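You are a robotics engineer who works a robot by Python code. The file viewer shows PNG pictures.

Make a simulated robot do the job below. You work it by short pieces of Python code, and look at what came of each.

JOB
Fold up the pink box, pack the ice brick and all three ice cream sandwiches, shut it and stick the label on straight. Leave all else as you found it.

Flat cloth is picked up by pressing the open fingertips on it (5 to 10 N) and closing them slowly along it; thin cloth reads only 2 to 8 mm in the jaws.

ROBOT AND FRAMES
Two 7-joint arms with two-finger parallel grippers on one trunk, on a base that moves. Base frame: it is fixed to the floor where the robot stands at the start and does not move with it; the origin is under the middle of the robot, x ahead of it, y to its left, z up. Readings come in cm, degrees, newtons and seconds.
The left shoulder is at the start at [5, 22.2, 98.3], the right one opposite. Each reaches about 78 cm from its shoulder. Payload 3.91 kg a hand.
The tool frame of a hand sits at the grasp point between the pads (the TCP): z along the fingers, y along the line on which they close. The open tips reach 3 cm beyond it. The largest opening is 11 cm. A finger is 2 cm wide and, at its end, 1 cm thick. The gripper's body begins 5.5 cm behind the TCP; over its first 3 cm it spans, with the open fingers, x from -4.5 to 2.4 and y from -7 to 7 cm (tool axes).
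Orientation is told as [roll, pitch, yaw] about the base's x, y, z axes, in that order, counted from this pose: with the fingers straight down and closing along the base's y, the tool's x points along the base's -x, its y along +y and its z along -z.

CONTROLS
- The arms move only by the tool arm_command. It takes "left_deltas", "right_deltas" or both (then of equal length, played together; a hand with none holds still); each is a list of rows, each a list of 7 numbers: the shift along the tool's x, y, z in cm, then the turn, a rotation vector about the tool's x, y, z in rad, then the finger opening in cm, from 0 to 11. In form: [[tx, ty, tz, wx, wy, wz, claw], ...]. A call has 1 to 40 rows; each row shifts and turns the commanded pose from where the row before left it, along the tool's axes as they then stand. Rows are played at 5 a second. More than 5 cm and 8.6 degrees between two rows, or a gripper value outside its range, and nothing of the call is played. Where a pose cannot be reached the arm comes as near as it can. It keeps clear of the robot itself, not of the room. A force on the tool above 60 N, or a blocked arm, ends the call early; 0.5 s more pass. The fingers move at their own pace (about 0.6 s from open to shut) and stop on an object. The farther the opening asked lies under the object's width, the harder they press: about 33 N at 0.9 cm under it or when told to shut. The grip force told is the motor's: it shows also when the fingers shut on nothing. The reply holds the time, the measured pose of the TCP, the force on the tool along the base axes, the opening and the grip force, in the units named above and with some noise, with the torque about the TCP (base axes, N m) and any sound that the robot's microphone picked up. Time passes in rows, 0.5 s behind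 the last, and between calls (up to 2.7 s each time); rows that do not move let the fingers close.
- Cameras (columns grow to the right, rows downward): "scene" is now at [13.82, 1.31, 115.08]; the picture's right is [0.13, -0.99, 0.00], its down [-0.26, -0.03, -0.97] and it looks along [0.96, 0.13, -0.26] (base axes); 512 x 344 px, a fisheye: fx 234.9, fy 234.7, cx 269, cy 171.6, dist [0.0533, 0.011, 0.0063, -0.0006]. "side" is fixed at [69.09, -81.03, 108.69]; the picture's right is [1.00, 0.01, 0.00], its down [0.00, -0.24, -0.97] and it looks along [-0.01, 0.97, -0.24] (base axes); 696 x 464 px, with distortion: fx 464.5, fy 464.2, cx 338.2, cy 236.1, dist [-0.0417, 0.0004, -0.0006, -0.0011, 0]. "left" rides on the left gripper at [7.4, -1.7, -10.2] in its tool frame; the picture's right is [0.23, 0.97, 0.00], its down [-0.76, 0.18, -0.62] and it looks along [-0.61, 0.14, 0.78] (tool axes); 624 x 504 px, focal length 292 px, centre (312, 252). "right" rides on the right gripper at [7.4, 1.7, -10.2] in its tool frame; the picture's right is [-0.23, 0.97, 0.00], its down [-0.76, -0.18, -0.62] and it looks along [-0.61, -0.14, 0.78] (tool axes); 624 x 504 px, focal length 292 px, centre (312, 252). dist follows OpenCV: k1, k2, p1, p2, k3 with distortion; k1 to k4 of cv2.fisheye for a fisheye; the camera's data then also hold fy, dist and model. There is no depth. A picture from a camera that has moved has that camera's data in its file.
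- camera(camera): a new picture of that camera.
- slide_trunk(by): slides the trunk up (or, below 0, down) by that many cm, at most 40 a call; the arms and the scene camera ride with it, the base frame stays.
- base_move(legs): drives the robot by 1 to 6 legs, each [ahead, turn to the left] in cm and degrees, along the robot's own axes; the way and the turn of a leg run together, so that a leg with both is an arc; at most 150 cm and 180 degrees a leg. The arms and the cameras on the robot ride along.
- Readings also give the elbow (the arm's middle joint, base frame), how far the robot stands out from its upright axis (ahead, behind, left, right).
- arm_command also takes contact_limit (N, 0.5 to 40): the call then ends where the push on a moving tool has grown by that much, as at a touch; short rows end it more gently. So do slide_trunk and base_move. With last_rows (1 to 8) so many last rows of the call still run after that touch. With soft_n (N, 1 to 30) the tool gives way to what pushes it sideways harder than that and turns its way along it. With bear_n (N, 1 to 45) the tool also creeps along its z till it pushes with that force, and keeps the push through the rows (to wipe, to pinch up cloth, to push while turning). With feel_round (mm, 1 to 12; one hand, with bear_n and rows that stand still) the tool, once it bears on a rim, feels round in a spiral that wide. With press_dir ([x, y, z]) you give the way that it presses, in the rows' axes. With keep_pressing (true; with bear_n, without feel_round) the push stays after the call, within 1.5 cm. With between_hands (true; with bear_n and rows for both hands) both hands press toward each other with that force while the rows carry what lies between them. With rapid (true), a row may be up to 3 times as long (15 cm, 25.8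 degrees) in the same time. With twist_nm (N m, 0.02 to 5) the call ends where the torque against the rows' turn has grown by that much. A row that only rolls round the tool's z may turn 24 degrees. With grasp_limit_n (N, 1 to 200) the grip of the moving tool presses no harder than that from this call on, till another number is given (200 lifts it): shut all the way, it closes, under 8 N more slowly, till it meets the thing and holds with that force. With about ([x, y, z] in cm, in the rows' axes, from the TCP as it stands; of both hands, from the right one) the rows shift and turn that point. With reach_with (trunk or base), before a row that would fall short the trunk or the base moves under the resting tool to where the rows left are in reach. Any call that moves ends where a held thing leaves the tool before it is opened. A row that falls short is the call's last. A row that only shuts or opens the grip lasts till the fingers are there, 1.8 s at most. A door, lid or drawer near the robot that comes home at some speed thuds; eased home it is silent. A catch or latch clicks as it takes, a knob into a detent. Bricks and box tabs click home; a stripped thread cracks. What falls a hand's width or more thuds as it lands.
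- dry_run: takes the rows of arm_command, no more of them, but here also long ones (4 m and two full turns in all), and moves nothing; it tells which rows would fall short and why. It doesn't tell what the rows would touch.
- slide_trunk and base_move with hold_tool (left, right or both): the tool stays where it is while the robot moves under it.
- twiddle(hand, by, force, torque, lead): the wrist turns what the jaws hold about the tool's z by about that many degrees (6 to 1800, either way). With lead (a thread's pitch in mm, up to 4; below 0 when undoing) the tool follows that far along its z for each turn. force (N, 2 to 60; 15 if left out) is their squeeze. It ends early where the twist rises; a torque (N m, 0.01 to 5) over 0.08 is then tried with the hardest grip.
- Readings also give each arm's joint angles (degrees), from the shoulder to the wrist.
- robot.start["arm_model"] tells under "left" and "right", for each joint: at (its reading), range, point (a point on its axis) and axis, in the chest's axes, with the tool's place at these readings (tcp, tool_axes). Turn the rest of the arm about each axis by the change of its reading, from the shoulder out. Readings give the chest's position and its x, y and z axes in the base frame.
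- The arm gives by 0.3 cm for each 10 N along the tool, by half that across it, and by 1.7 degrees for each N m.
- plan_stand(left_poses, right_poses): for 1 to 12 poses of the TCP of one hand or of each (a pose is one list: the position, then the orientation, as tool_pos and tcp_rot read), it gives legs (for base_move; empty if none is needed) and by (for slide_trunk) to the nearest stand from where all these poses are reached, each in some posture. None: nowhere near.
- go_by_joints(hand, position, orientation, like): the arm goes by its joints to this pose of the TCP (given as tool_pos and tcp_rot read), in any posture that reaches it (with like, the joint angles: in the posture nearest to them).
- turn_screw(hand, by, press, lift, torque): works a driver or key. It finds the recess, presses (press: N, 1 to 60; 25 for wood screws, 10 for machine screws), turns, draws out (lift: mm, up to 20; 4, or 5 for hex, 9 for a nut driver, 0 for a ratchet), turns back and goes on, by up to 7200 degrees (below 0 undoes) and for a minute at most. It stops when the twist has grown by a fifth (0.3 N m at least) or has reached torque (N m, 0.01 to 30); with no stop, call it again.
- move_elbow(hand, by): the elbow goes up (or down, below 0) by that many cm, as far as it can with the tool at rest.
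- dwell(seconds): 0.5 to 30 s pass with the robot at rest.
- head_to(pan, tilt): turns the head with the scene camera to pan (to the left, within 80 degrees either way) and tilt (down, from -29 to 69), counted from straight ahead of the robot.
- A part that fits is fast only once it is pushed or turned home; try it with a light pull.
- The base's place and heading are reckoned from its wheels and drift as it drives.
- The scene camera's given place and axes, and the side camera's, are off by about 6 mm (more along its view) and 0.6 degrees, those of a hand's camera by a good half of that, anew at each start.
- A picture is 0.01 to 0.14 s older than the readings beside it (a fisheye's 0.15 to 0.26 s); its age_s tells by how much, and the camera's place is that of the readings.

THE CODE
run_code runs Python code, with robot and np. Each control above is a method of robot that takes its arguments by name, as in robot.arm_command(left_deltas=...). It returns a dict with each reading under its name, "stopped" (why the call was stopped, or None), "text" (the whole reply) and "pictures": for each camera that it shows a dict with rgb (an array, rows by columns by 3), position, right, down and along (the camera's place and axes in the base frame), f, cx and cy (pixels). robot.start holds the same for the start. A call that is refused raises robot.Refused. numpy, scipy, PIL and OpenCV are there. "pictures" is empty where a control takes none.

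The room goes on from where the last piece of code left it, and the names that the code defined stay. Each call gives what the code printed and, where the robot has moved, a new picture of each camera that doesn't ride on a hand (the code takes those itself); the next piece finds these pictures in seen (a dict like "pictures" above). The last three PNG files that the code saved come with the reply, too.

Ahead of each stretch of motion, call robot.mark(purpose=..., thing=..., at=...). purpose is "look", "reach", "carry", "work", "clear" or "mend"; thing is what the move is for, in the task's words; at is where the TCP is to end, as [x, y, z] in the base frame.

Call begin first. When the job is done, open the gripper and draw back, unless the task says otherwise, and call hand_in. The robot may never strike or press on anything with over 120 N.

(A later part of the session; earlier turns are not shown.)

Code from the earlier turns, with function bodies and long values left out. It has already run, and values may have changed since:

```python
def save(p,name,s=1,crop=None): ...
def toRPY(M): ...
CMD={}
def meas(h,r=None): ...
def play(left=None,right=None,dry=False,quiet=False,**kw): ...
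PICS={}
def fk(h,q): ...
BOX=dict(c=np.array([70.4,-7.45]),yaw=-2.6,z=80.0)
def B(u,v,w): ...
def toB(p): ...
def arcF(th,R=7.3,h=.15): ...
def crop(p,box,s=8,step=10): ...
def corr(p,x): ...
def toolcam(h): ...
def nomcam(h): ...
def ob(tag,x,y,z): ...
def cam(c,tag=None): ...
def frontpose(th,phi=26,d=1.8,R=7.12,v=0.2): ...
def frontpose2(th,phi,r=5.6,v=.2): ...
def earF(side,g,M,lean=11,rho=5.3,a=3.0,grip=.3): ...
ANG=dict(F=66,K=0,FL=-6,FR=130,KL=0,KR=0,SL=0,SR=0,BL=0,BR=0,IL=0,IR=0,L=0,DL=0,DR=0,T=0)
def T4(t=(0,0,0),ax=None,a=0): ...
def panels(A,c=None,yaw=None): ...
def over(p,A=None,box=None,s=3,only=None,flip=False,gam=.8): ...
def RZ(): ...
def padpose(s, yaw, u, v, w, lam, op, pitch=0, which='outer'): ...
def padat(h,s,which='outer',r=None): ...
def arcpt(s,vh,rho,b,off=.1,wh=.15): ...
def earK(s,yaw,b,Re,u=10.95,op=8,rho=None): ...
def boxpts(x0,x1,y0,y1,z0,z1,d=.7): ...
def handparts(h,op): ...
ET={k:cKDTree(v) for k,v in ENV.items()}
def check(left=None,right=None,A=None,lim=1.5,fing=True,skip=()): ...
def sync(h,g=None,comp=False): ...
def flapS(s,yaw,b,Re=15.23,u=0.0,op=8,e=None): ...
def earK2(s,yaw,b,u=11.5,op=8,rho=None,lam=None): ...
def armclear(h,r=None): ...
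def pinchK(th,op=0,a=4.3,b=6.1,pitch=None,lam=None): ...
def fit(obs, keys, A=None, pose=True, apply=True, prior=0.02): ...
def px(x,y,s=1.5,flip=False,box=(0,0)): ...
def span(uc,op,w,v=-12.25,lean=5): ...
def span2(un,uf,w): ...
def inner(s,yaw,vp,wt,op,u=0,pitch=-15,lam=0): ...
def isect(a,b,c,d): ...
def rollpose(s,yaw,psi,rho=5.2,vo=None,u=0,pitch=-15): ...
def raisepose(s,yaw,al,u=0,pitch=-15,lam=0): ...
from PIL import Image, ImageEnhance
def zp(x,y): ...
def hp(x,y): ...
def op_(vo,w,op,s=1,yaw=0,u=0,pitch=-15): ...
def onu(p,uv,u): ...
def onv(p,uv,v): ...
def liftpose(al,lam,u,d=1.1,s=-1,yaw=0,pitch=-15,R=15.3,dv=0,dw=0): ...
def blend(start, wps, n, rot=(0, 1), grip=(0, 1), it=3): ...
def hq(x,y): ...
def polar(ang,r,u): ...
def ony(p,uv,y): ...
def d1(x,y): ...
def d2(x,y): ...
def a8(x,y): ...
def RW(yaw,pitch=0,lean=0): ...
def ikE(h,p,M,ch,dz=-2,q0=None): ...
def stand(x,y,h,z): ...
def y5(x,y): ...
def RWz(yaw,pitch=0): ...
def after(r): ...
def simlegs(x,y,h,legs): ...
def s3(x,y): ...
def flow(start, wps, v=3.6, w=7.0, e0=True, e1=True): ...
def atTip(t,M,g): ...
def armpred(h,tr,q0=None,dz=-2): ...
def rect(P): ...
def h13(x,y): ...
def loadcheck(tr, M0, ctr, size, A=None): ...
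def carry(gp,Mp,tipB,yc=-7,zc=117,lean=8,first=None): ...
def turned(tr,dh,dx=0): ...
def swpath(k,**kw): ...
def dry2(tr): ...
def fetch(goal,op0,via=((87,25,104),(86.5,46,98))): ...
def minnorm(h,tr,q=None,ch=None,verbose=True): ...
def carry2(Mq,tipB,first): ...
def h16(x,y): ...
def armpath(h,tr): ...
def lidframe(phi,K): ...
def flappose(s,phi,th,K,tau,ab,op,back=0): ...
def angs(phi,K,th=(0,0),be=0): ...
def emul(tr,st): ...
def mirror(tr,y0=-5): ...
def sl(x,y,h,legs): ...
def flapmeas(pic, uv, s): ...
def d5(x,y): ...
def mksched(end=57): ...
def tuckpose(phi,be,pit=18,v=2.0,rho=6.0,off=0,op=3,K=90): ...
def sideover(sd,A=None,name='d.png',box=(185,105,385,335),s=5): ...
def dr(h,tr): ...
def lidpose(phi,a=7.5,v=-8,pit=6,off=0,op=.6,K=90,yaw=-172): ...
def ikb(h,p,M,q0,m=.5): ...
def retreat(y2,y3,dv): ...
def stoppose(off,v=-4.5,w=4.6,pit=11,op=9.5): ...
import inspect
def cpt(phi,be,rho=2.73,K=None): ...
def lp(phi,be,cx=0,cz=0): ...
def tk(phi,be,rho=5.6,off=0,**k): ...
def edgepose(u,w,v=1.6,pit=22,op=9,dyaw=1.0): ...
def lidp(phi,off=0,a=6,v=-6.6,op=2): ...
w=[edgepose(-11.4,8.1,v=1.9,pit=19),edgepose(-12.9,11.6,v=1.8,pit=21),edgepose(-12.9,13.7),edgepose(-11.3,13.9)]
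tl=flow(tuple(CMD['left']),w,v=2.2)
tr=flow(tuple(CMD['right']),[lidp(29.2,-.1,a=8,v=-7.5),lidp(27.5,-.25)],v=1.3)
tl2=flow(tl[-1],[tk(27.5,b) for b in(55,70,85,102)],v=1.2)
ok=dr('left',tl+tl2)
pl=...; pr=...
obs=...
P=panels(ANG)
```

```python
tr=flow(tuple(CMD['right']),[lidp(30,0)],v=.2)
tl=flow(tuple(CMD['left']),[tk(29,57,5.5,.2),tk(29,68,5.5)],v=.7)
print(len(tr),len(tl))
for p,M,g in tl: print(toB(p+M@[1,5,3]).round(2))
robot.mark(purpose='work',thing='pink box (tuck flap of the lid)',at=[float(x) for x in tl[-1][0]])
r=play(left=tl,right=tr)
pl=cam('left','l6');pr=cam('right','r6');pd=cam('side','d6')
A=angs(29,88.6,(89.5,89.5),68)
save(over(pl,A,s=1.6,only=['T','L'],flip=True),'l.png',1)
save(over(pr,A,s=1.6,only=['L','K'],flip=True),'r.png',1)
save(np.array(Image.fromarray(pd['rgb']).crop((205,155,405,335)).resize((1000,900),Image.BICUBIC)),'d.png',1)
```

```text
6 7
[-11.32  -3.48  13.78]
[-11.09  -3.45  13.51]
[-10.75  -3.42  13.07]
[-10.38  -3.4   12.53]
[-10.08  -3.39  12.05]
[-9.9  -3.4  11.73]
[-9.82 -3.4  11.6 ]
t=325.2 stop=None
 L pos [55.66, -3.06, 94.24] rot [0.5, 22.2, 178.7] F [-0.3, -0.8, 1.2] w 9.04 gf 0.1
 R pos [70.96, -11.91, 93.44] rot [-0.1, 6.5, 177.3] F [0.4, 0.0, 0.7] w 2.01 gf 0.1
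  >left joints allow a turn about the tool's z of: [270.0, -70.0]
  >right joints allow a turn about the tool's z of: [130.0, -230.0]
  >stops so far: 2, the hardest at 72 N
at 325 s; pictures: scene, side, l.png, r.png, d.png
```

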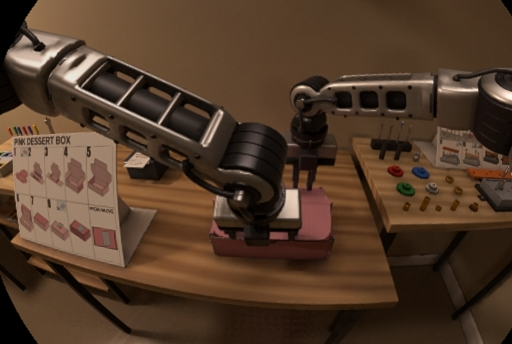

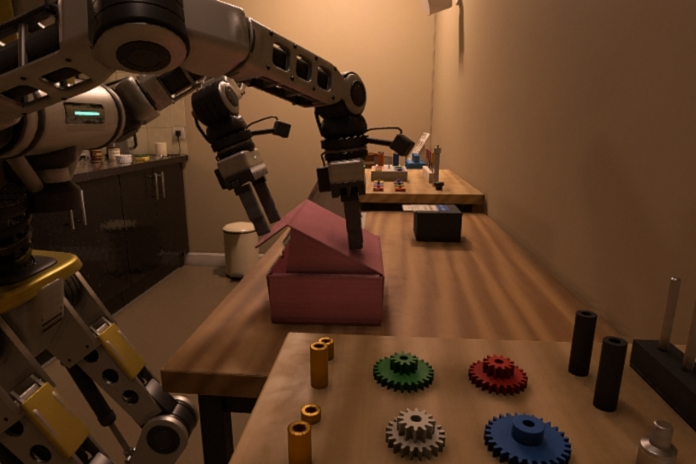

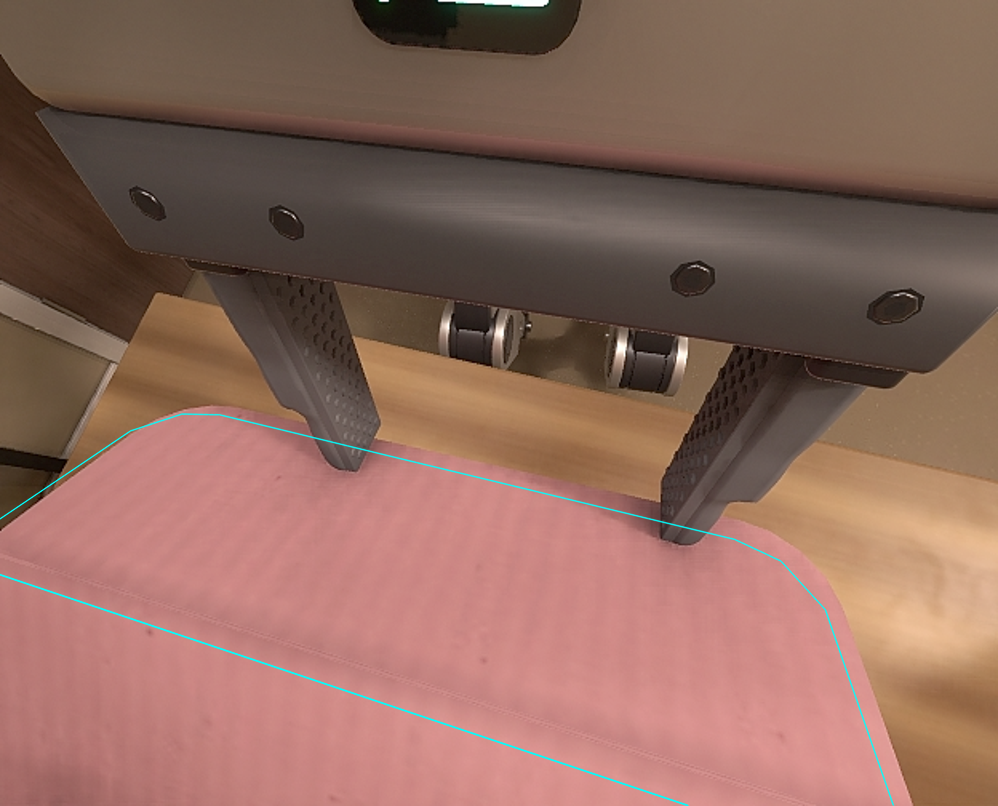

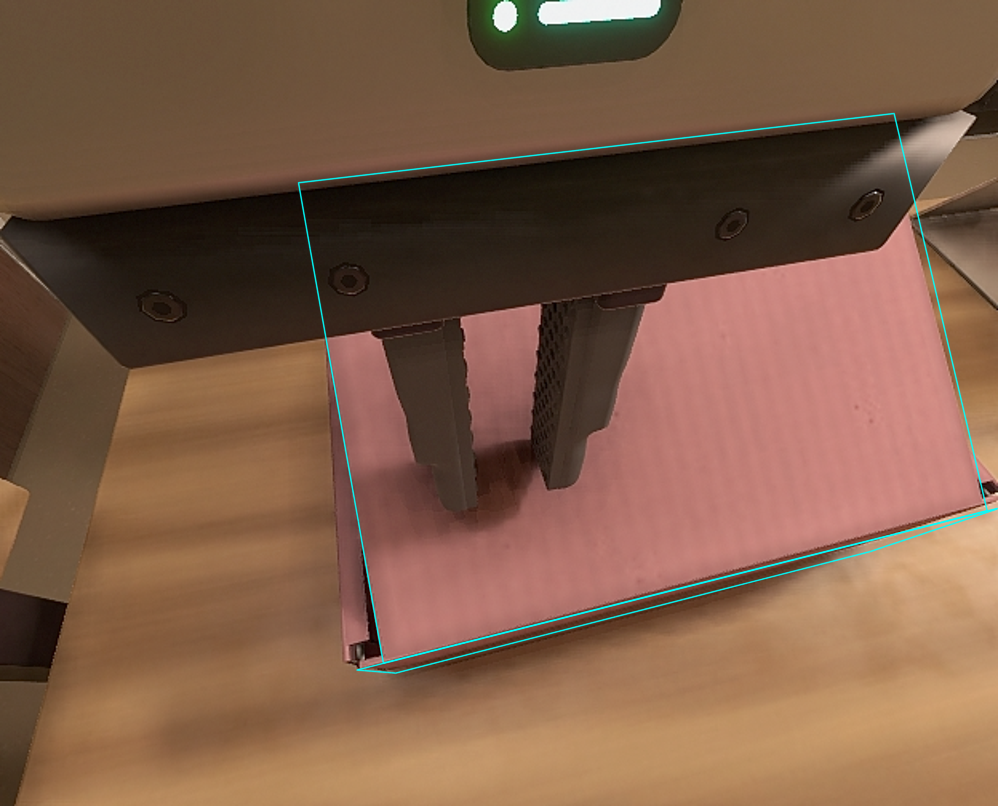

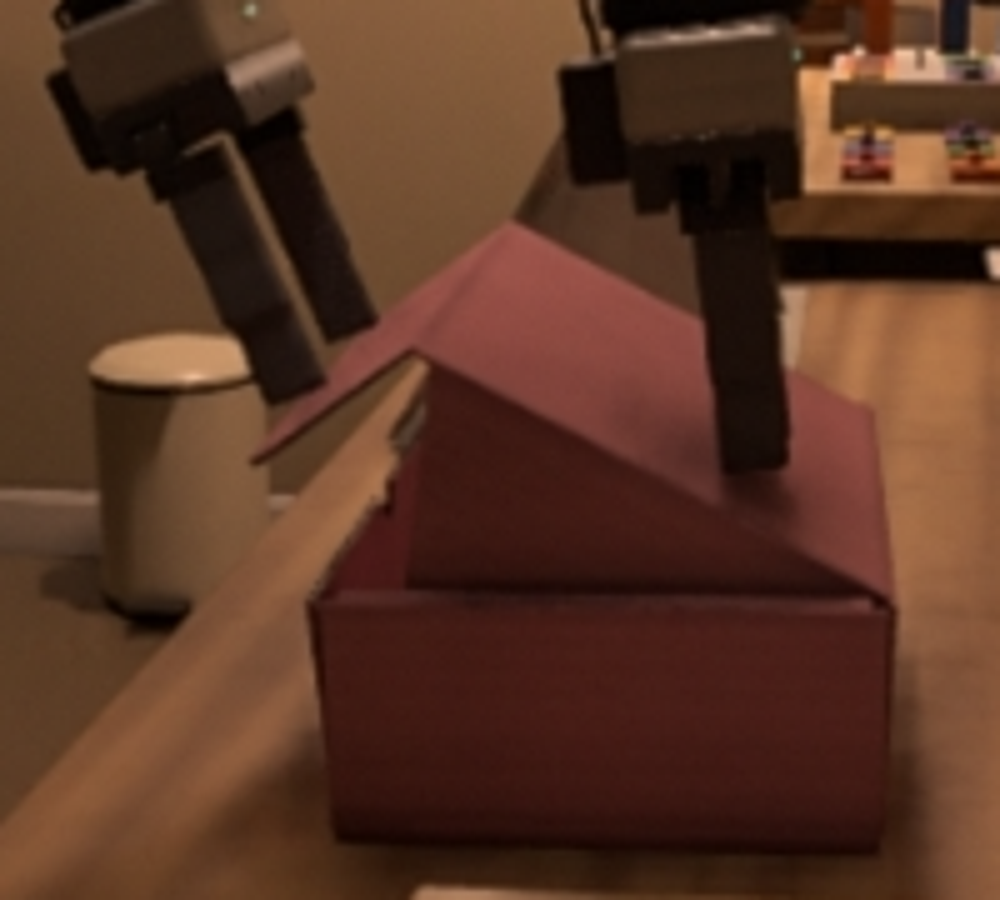

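```python
ANG.update(angs(27,88.6,(89.5,89.5),62))
obs=[(pl,h16(3,557),'L',1,2),(pl,h16(400,685),'L',1,2),(pl,h16(750,797),'L',1,2),(pl,h16(280,417),'T',3,4),(pl,h16(500,467),'T',3,4),(pl,h16(650,502),'T',3,4),
(pr,h16(382,661),'L',0),(pr,h16(700,580),'L',0,3),(pr,h16(950,516),'L',0,3),(pr,h16(365,560),'L',0,1),(pr,h16(913,235),'L',2,3),(pr,h16(970,440),'L',2,3)]
fit(obs,['L','T'])
print(BOX,180-ANG['K']-ANG['L'],ANG['T'])
P=panels(ANG);print('tip',toB(P['T'][3]).round(2),'crease',toB(P['T'][0]).round(2),'F',toB(P['F'][1]))
for h in('left','right'):
    p,M=meas(h);o=CMD[h][2]/2+.5
    print(h,[toB(p+M@[x,y,3]).round(2) for x in(1,-1) for y in(o,-o)])
save(over(pl,s=1.6,only=['L','T'],flip=True),'l.png',1)
```

```text
fit [67.49 -5.28 -2.58 63.78 63.99] res [-0.   0.  -0.2  0.4 -0.2 -0.1 -0.4  0.   0.  -0.  -0.  -0.4 -1.3]
{'c': array([67.49, -5.28]), 'yaw': -2.5781087262803846, 'z': 80.0} 27.617807834207277 63.98915025781702
tip [-11.2   -8.8   10.54] crease [ -5.65 -10.8   14.63] F [-8.66 12.08  7.27]
left [array([-9.77, -3.29, 11.88]), array([-9.96,  6.71, 11.8 ]), array([-11.62,  -3.33,  11.13]), array([-11.81,   6.67,  11.04])]
right [array([ 5.09, -7.96, 10.57]), array([ 5.1 , -4.96, 10.58]), array([ 3.1 , -7.96, 10.34]), array([ 3.11, -4.96, 10.35])]
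at 325 s; pictures: l.png
```

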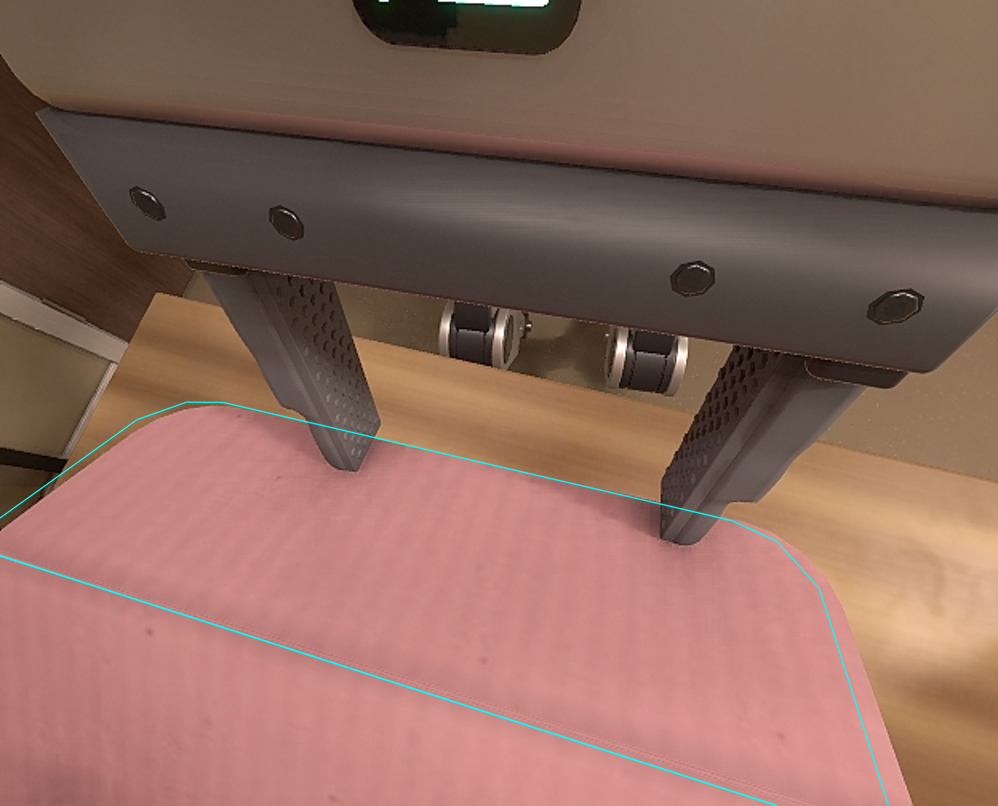

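```python
RHO=4.95
C0=cpt(27.62,64,RHO)[0];L0=[CMD['left'][0].copy(),CMD['left'][1].copy(),9]
def lp(phi,be,cx=0,cz=0):
    C,T_=cpt(phi,be,RHO);print(phi,be,'contact',C.round(2),'tip',T_.round(2))
    return (L0[0]+RZ()@(C-C0+[cx,0,cz]),L0[1],9)
tl=flow(tuple(CMD['left']),[lp(27.6,76,.08),lp(27.6,88,.18),lp(27.2,101,.3)],v=.6)
f=np.radians(27.5);nrm=RZ()@np.array([np.sin(f),0,np.cos(f)])
R0_=[CMD['right'][0].copy(),CMD['right'][1].copy(),2]
tr=[(R0_[0]-nrm*x,R0_[1],2) for x in np.interp(np.arange(len(tl)),[0,3,len(tl)-1],[.08,.2,.28])]
check(left=tl,right=tr,A=lambda i:angs(27.5,88.6,(89.5,89.5),np.interp(i,[0,len(tl)-1],[64,101])),fing=False)
robot.mark(purpose='work',thing='pink box (tuck flap of the lid)',at=[float(x) for x in tl[-1][0]])
r=play(left=tl,right=tr)
pl=cam('left','l7');pr=cam('right','r7');pd=cam('side','d7')
A=angs(27,88.6,(89.5,89.5),101)
save(over(pl,A,s=1.6,only=['F','L'],flip=True),'l.png',1)
save(over(pr,A,s=1.6,only=['L','K'],flip=True),'r.png',1)
save(np.array(Image.fromarray(pd['rgb']).crop((205,155,405,335)).resize((1000,900),Image.BICUBIC)),'d.png',1)
```

```text
27.6 76 contact [-9.03  0.   11.01] tip [-10.23   0.     9.47]
27.6 88 contact [-8.2   0.   10.38] tip [-9.06  0.    8.63]
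27.2 101 contact [-7.2   0.    9.81] tip [-7.62  0.    7.9 ]
near: {'right body-LEFT': (2.6, 8)}
t=327.3 stop=None
 L pos [58.56, -3.06, 92.12] rot [0.4, 22.0, 178.3] F [-4.0, -0.1, 1.0] w 9.04 gf 0.0
 R pos [70.91, -11.85, 93.41] rot [-0.1, 6.6, 177.2] F [1.3, 0.4, 2.6] w 2.01 gf 0.0
  >left joints allow a turn about the tool's z of: [270.0, -80.0]
  >right joints allow a turn about the tool's z of: [130.0, -230.0]
  >stops so far: 2, the hardest at 72 N
at 327 s; pictures: scene, side, l.png, r.png, d.png
```

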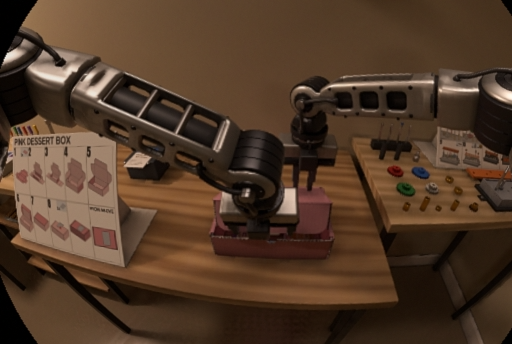

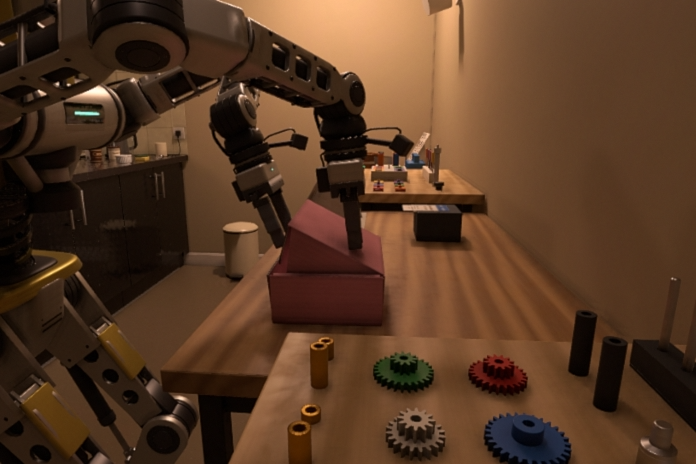

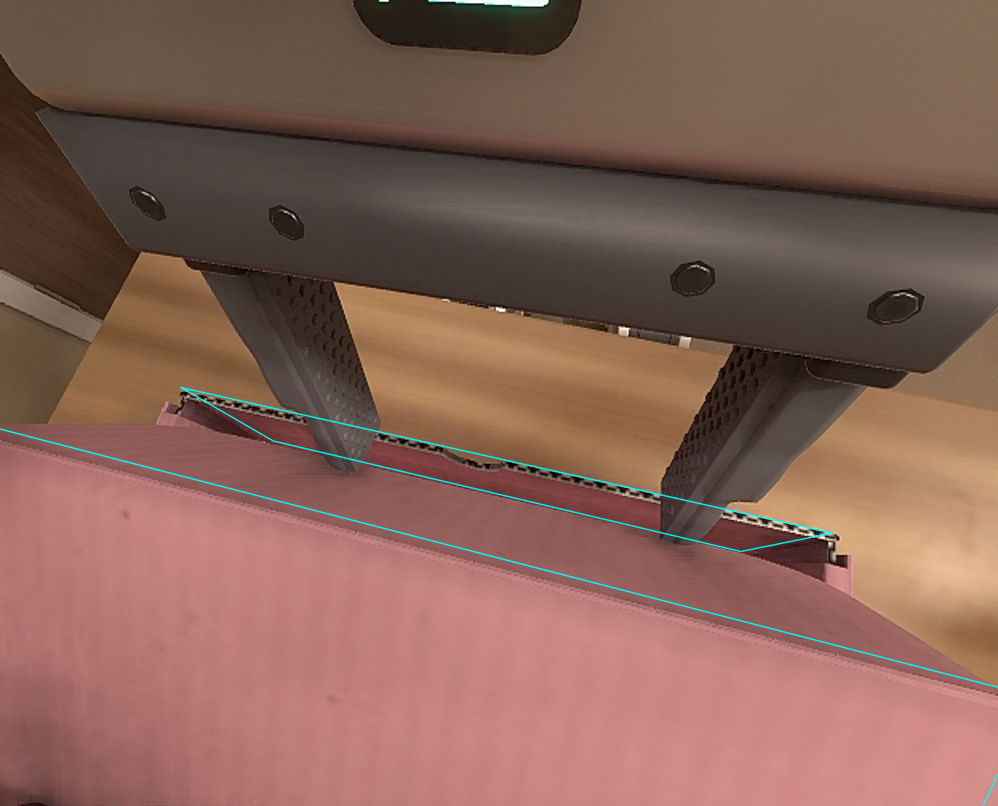

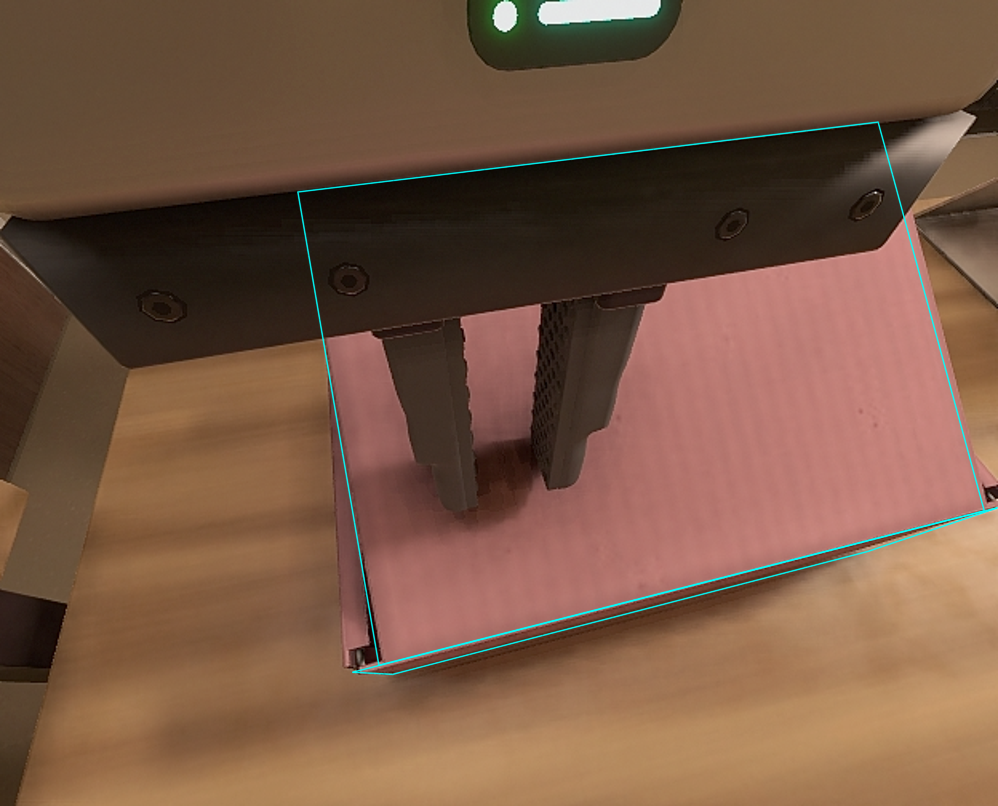

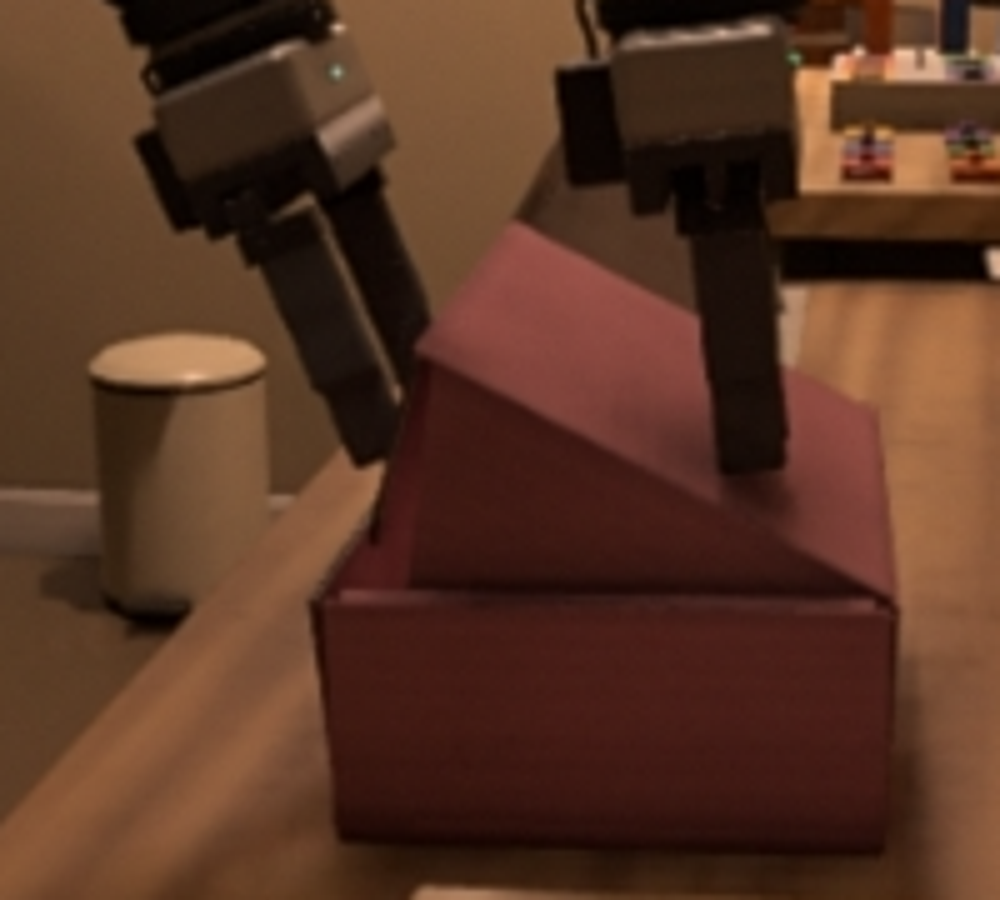

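```python
Lc=[CMD['left'][0].copy(),CMD['left'][1].copy(),9]
p,M=meas('left');cl=toB(p+M@[1,5,3]);print('left contact',cl)
n=9;s_=(1-np.cos(np.linspace(0,np.pi,n+1)[1:]))/2
tl=[(Lc[0]+RZ()@(np.array([-7.4-cl[0],0,8.7-cl[2]])*x),Lc[1],9) for x in s_**1.3]
Rc=[CMD['right'][0].copy(),CMD['right'][1].copy(),2]
def rarc(phi,phi0=27.5,a=5.8):
    f0,f1=np.radians([phi0,phi]);return RZ()@(a*np.array([-np.cos(f1)+np.cos(f0),0,np.sin(f1)-np.sin(f0)]))
tr=[(Rc[0]+rarc(27.5-10*x),Rc[1],2) for x in s_]
check(left=tl,right=tr,A=lambda i:angs(27.5-7.5*s_[i],88.6,(89.5,89.5),100),fing=False)
robot.mark(purpose='work',thing='pink box (tuck the lid in)',at=[float(x) for x in tr[-1][0]])
r=play(left=tl,right=tr)
pl=cam('left','l8');pr=cam('right','r8');pd=cam('side','d8')
A=angs(20,88.6,(89.5,89.5),99)
save(over(pl,A,s=1.6,only=['F','L'],flip=True),'l.png',1)
save(np.array(Image.fromarray(pd['rgb']).crop((205,155,405,335)).resize((1000,900),Image.BICUBIC)),'d.png',1)
```

```text
left contact [-6.91 -3.17  9.75]
near: {'right body-LEFT': (2.5, 0)}
t=329.3 stop=None
 L pos [58.07, -3.11, 91.16] rot [0.4, 22.0, 178.4] F [-4.0, -0.4, 0.8] w 9.04 gf 0.1
 R pos [70.43, -11.65, 92.57] rot [-0.1, 6.7, 177.3] F [2.7, 0.3, 2.9] w 2.01 gf 0.2
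  >left joints allow a turn about the tool's z of: [270.0, -70.0]
  >right joints allow a turn about the tool's z of: [120.0, -230.0]
  >stops so far: 2, the hardest at 72 N
at 329 s; pictures: scene, side, l.png, d.png
```

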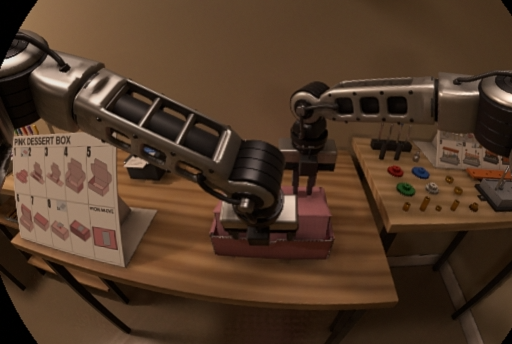

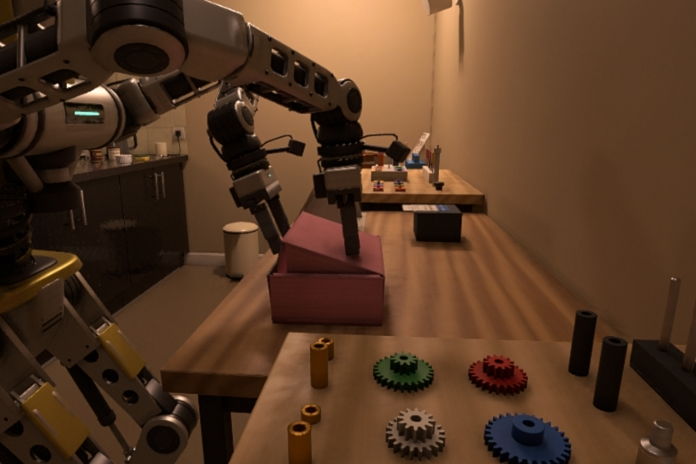

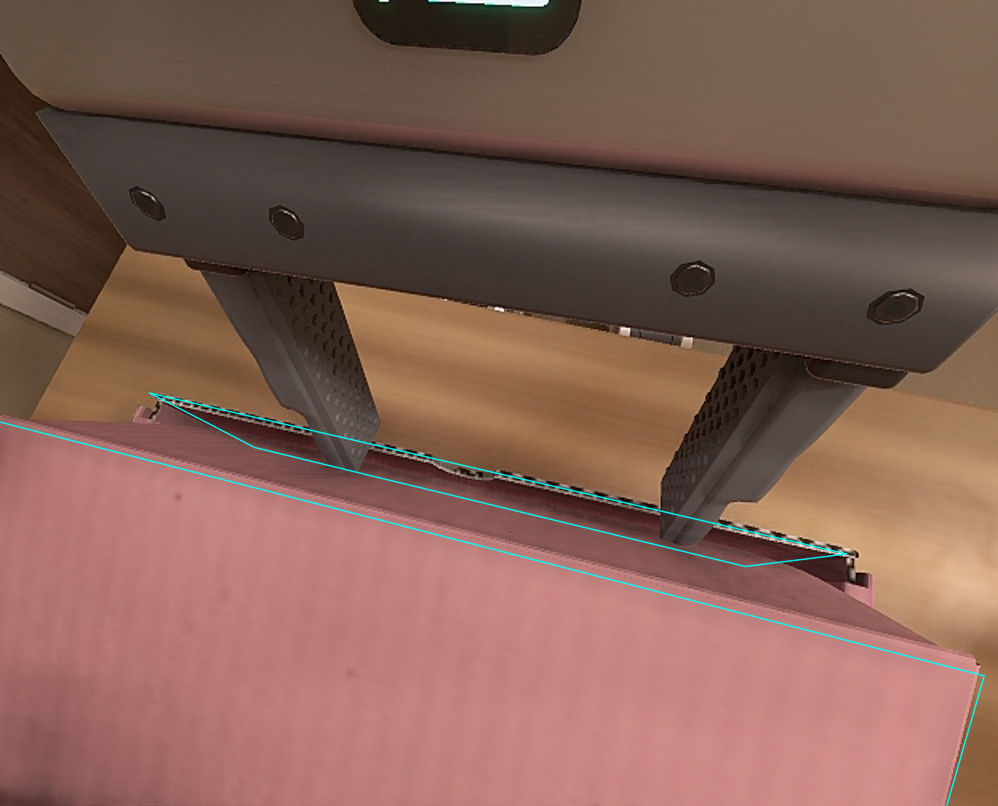

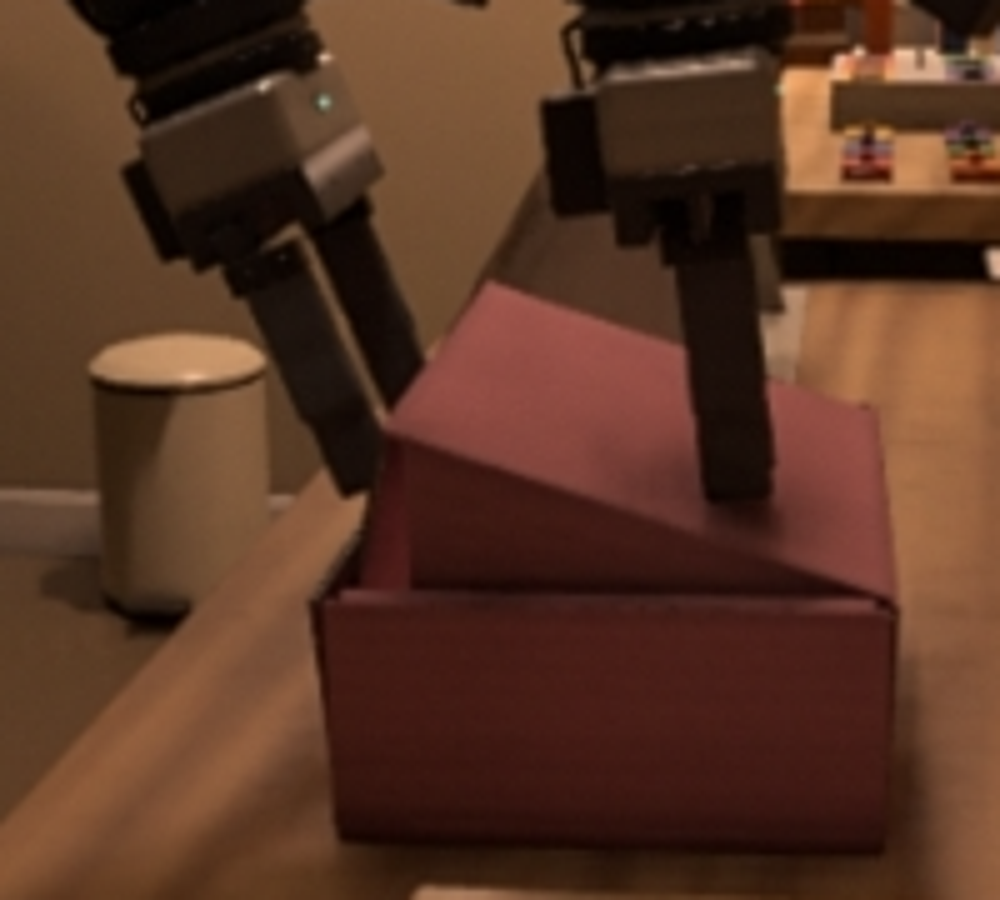

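```python
p,M=meas('left');cl=toB(p+M@[1,5,3]);print('left contact',cl)
p,M=meas('right');print('right contact',toB(p+M@[-1,0,3]))
Lc=[CMD['left'][0].copy(),CMD['left'][1].copy(),9];Rc=[CMD['right'][0].copy(),CMD['right'][1].copy(),2]
tl=flow(tuple(Lc),[(Lc[0]+RZ()@[-1.3,0,.1],Lc[1],9),(Lc[0]+RZ()@[-3,0,1.6],Lc[1],9)],v=.5)
n=12;s_=np.interp(np.arange(1,n+1),[0,2,n-1,n],[0,.08,.95,1])
tr=[(Rc[0]+rarc(19-19.7*x,19)+[0,0,-.45*x],Rc[1],2) for x in s_]
print(len(tl),len(tr))
robot.mark(purpose='work',thing='pink box (shut the lid)',at=[float(x) for x in tr[-1][0]])
r=play(left=tl,right=tr,contact_limit=20)
pl=cam('left','l9');pr=cam('right','r9');pd=cam('side','d9')
A=angs(0,88.6,(89.5,89.5),90)
save(over(pl,A,s=1.6,only=['F','L'],flip=True),'l.png',1)
save(over(pr,A,s=1.6,only=['L','K'],flip=True),'r.png',1)
save(np.array(Image.fromarray(pd['rgb']).crop((205,155,405,335)).resize((1000,900),Image.BICUBIC)),'d.png',1)
```

```text
left contact [-7.39 -3.24  8.79]
right contact [ 2.58 -6.22  9.47]
10 12
t=332.0 stop=None
 L pos [55.01, -2.98, 92.66] rot [0.3, 22.1, 178.7] F [0.2, -0.4, -0.1] w 9.04 gf 0.1
 R pos [70.08, -11.75, 90.4] rot [-0.1, 6.8, 177.3] F [0.1, -0.7, 10.3] w 2.01 gf 0.1
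  >left joints allow a turn about the tool's z of: [270.0, -70.0]
  >right joints allow a turn about the tool's z of: [120.0, -230.0]
  >stops so far: 2, the hardest at 72 N
at 332 s; pictures: scene, side, l.png, r.png, d.png
```

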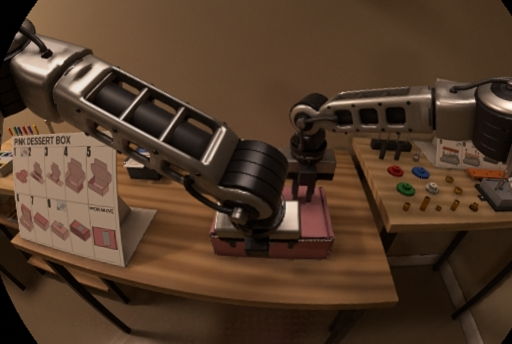

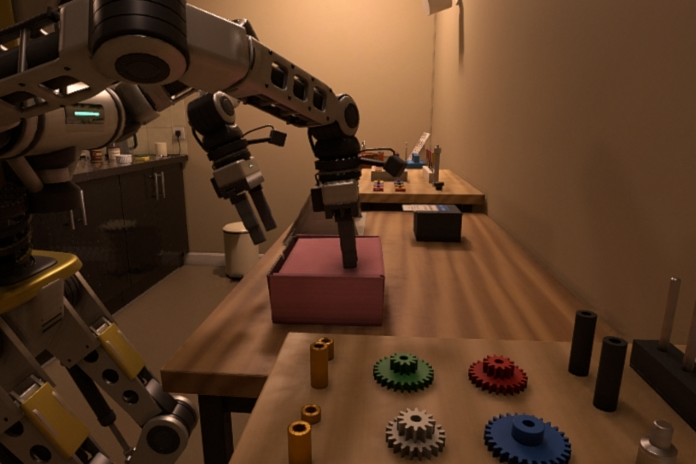

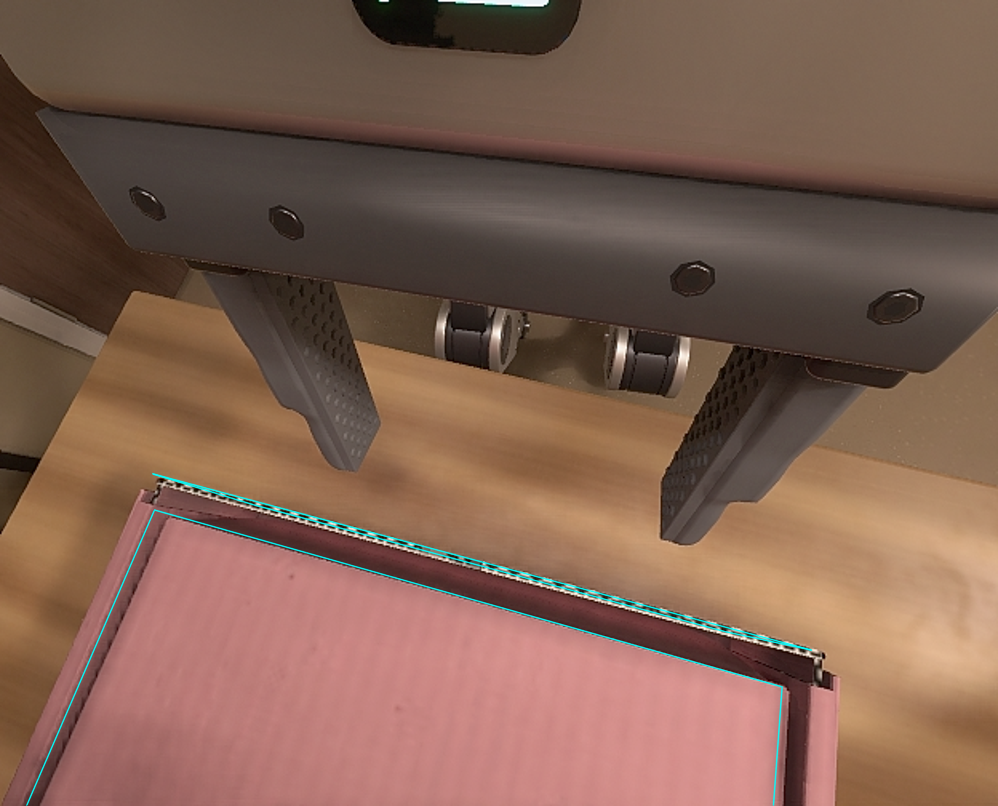

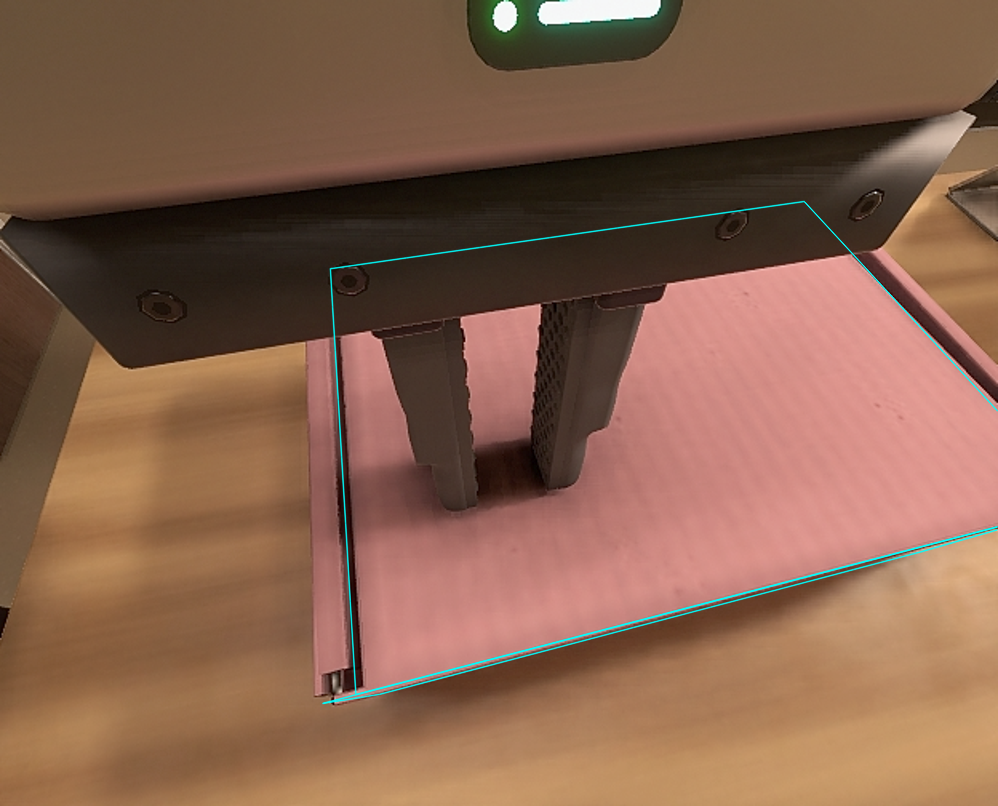

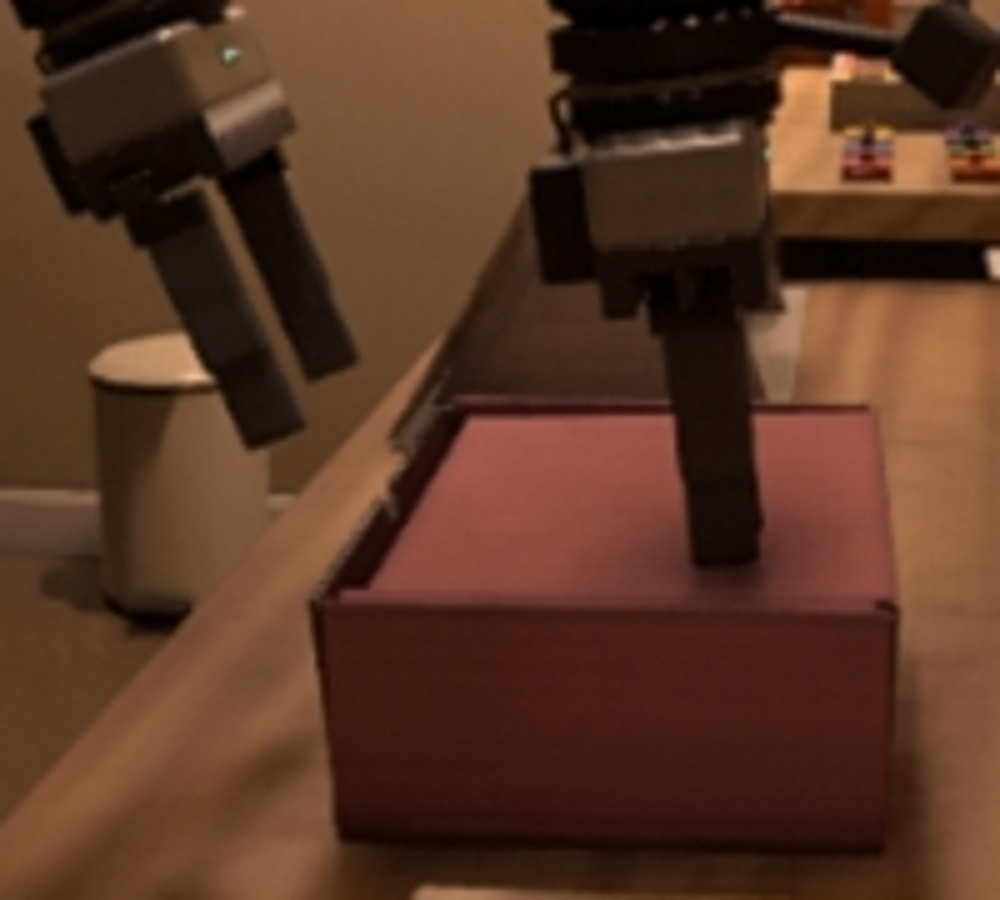

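```python
print(list(PICS.keys()))
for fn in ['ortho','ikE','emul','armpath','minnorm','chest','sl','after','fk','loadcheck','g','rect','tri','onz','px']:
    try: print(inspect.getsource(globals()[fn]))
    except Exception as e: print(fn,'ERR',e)
print({k:(v.data.min(0).round(0),v.data.max(0).round(0)) for k,v in ET.items()})
```

```text
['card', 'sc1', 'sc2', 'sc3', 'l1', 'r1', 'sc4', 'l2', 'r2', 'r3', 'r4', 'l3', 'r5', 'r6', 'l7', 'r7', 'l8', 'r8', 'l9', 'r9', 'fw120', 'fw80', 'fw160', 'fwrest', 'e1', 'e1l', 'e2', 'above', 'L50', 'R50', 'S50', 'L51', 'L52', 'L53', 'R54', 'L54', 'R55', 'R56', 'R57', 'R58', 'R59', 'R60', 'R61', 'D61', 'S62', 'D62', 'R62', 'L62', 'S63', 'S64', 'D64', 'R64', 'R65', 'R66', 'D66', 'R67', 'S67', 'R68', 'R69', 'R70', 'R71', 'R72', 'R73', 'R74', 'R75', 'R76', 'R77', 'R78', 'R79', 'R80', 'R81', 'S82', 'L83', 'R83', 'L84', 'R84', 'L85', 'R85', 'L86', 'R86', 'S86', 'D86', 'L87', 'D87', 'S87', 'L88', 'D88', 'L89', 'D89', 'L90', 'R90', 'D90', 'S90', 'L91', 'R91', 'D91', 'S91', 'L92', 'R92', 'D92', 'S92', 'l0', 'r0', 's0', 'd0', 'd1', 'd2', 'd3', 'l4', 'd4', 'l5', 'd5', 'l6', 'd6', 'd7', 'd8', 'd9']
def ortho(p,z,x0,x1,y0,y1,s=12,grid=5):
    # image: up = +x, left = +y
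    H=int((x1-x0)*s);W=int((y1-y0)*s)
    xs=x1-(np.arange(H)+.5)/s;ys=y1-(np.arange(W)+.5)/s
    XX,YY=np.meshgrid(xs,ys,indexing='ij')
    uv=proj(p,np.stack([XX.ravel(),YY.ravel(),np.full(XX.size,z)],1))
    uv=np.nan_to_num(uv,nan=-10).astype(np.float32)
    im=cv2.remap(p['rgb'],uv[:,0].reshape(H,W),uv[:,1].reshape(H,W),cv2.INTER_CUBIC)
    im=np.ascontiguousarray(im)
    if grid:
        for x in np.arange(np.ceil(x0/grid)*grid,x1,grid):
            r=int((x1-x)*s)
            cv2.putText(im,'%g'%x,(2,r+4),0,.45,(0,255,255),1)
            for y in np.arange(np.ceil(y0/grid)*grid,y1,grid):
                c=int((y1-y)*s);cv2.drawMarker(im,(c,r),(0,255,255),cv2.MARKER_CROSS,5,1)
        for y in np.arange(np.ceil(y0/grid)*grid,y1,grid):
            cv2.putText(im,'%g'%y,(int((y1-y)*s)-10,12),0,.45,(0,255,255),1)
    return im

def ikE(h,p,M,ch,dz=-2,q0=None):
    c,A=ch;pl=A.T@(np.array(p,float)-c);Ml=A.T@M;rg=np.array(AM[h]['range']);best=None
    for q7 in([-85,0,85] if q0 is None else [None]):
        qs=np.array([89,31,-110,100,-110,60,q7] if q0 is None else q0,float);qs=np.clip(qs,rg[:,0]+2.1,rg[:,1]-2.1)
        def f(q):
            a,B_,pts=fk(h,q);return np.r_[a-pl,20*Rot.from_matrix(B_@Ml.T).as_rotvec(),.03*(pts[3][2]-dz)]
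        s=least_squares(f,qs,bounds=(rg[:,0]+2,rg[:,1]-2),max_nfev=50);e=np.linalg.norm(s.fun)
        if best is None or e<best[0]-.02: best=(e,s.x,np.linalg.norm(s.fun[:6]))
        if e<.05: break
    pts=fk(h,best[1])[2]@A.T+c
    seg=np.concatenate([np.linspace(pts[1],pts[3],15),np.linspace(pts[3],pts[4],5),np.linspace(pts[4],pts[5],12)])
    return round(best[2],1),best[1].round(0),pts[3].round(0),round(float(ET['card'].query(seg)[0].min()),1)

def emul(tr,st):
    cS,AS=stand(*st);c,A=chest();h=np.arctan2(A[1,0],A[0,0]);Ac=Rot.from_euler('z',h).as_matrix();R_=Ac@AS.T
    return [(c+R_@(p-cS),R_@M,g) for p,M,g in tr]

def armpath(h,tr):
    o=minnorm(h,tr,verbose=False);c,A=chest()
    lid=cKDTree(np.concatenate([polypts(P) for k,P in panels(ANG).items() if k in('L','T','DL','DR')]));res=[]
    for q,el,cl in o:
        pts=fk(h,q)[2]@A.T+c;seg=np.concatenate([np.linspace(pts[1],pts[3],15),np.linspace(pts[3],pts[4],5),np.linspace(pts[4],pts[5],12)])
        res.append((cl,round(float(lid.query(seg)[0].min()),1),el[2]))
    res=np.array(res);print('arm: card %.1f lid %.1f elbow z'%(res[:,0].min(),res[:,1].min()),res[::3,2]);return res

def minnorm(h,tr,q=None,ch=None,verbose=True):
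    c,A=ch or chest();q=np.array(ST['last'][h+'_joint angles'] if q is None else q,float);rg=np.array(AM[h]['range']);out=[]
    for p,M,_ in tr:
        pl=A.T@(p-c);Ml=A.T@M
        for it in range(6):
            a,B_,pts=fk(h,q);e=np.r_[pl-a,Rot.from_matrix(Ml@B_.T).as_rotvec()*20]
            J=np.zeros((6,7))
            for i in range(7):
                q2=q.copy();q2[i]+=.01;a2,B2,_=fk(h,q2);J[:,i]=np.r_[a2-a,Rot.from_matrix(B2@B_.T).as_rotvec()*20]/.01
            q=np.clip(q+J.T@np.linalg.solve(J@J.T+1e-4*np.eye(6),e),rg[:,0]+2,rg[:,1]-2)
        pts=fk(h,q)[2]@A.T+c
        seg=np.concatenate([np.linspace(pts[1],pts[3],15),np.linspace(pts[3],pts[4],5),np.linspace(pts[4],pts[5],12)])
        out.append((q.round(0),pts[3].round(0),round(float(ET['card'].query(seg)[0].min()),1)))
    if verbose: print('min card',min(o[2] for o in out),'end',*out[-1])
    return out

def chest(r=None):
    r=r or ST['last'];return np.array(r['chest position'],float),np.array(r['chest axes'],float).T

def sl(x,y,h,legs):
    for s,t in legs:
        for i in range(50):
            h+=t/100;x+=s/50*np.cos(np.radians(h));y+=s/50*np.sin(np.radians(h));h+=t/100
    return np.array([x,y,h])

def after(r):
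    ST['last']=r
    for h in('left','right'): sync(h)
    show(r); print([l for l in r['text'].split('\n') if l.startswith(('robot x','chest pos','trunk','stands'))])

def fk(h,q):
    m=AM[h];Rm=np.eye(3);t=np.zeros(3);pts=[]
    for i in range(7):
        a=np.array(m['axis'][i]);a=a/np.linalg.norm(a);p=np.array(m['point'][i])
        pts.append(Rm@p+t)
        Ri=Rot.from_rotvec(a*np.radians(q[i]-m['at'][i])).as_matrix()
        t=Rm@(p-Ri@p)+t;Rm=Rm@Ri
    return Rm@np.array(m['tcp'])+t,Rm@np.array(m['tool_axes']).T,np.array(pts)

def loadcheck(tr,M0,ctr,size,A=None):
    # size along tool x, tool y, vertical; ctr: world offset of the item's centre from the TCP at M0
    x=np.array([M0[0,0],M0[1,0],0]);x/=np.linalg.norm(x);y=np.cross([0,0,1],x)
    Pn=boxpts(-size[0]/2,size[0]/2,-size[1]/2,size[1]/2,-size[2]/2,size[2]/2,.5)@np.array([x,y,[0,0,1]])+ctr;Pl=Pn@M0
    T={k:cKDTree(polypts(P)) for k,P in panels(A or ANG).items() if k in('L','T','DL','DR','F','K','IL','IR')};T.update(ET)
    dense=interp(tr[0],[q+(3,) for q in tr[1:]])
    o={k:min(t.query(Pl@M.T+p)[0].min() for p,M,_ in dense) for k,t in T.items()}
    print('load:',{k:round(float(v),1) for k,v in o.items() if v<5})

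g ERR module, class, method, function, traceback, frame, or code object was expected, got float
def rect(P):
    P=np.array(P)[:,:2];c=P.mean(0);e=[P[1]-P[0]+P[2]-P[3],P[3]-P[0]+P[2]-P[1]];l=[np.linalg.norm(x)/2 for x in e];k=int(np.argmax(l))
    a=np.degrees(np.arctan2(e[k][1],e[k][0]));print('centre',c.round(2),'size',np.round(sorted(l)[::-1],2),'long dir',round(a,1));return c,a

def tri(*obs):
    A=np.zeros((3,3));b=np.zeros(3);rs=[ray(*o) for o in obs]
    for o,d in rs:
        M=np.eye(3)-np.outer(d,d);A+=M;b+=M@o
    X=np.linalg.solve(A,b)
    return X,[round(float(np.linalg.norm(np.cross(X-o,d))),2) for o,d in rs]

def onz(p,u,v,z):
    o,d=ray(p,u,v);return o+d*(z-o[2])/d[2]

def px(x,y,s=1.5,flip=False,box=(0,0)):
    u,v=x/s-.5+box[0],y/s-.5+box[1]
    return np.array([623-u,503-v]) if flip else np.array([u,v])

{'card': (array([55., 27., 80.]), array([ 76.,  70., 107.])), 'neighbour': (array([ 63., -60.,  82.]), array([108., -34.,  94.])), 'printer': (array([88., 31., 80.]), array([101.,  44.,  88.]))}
at 332 s; pictures: none, as the robot has not moved
```

```python
p=PICS['card'];print(p['rgb'].shape,p['position'])
save(p,'c.png',1.8)
p=PICS['above'];print(p['rgb'].shape,p['position'])
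save(p,'a.png',1.6)
save(np.array(Image.fromarray(PICS['d9']['rgb']).crop((385,185,485,255)).resize((1000,700),Image.BICUBIC)),'d.png',1)
```

```text
(504, 624, 3) [ 29.52  44.46 110.1 ]
(504, 624, 3) [52.24 19.66 98.26]
at 332 s; pictures: c.png, a.png, d.png
```

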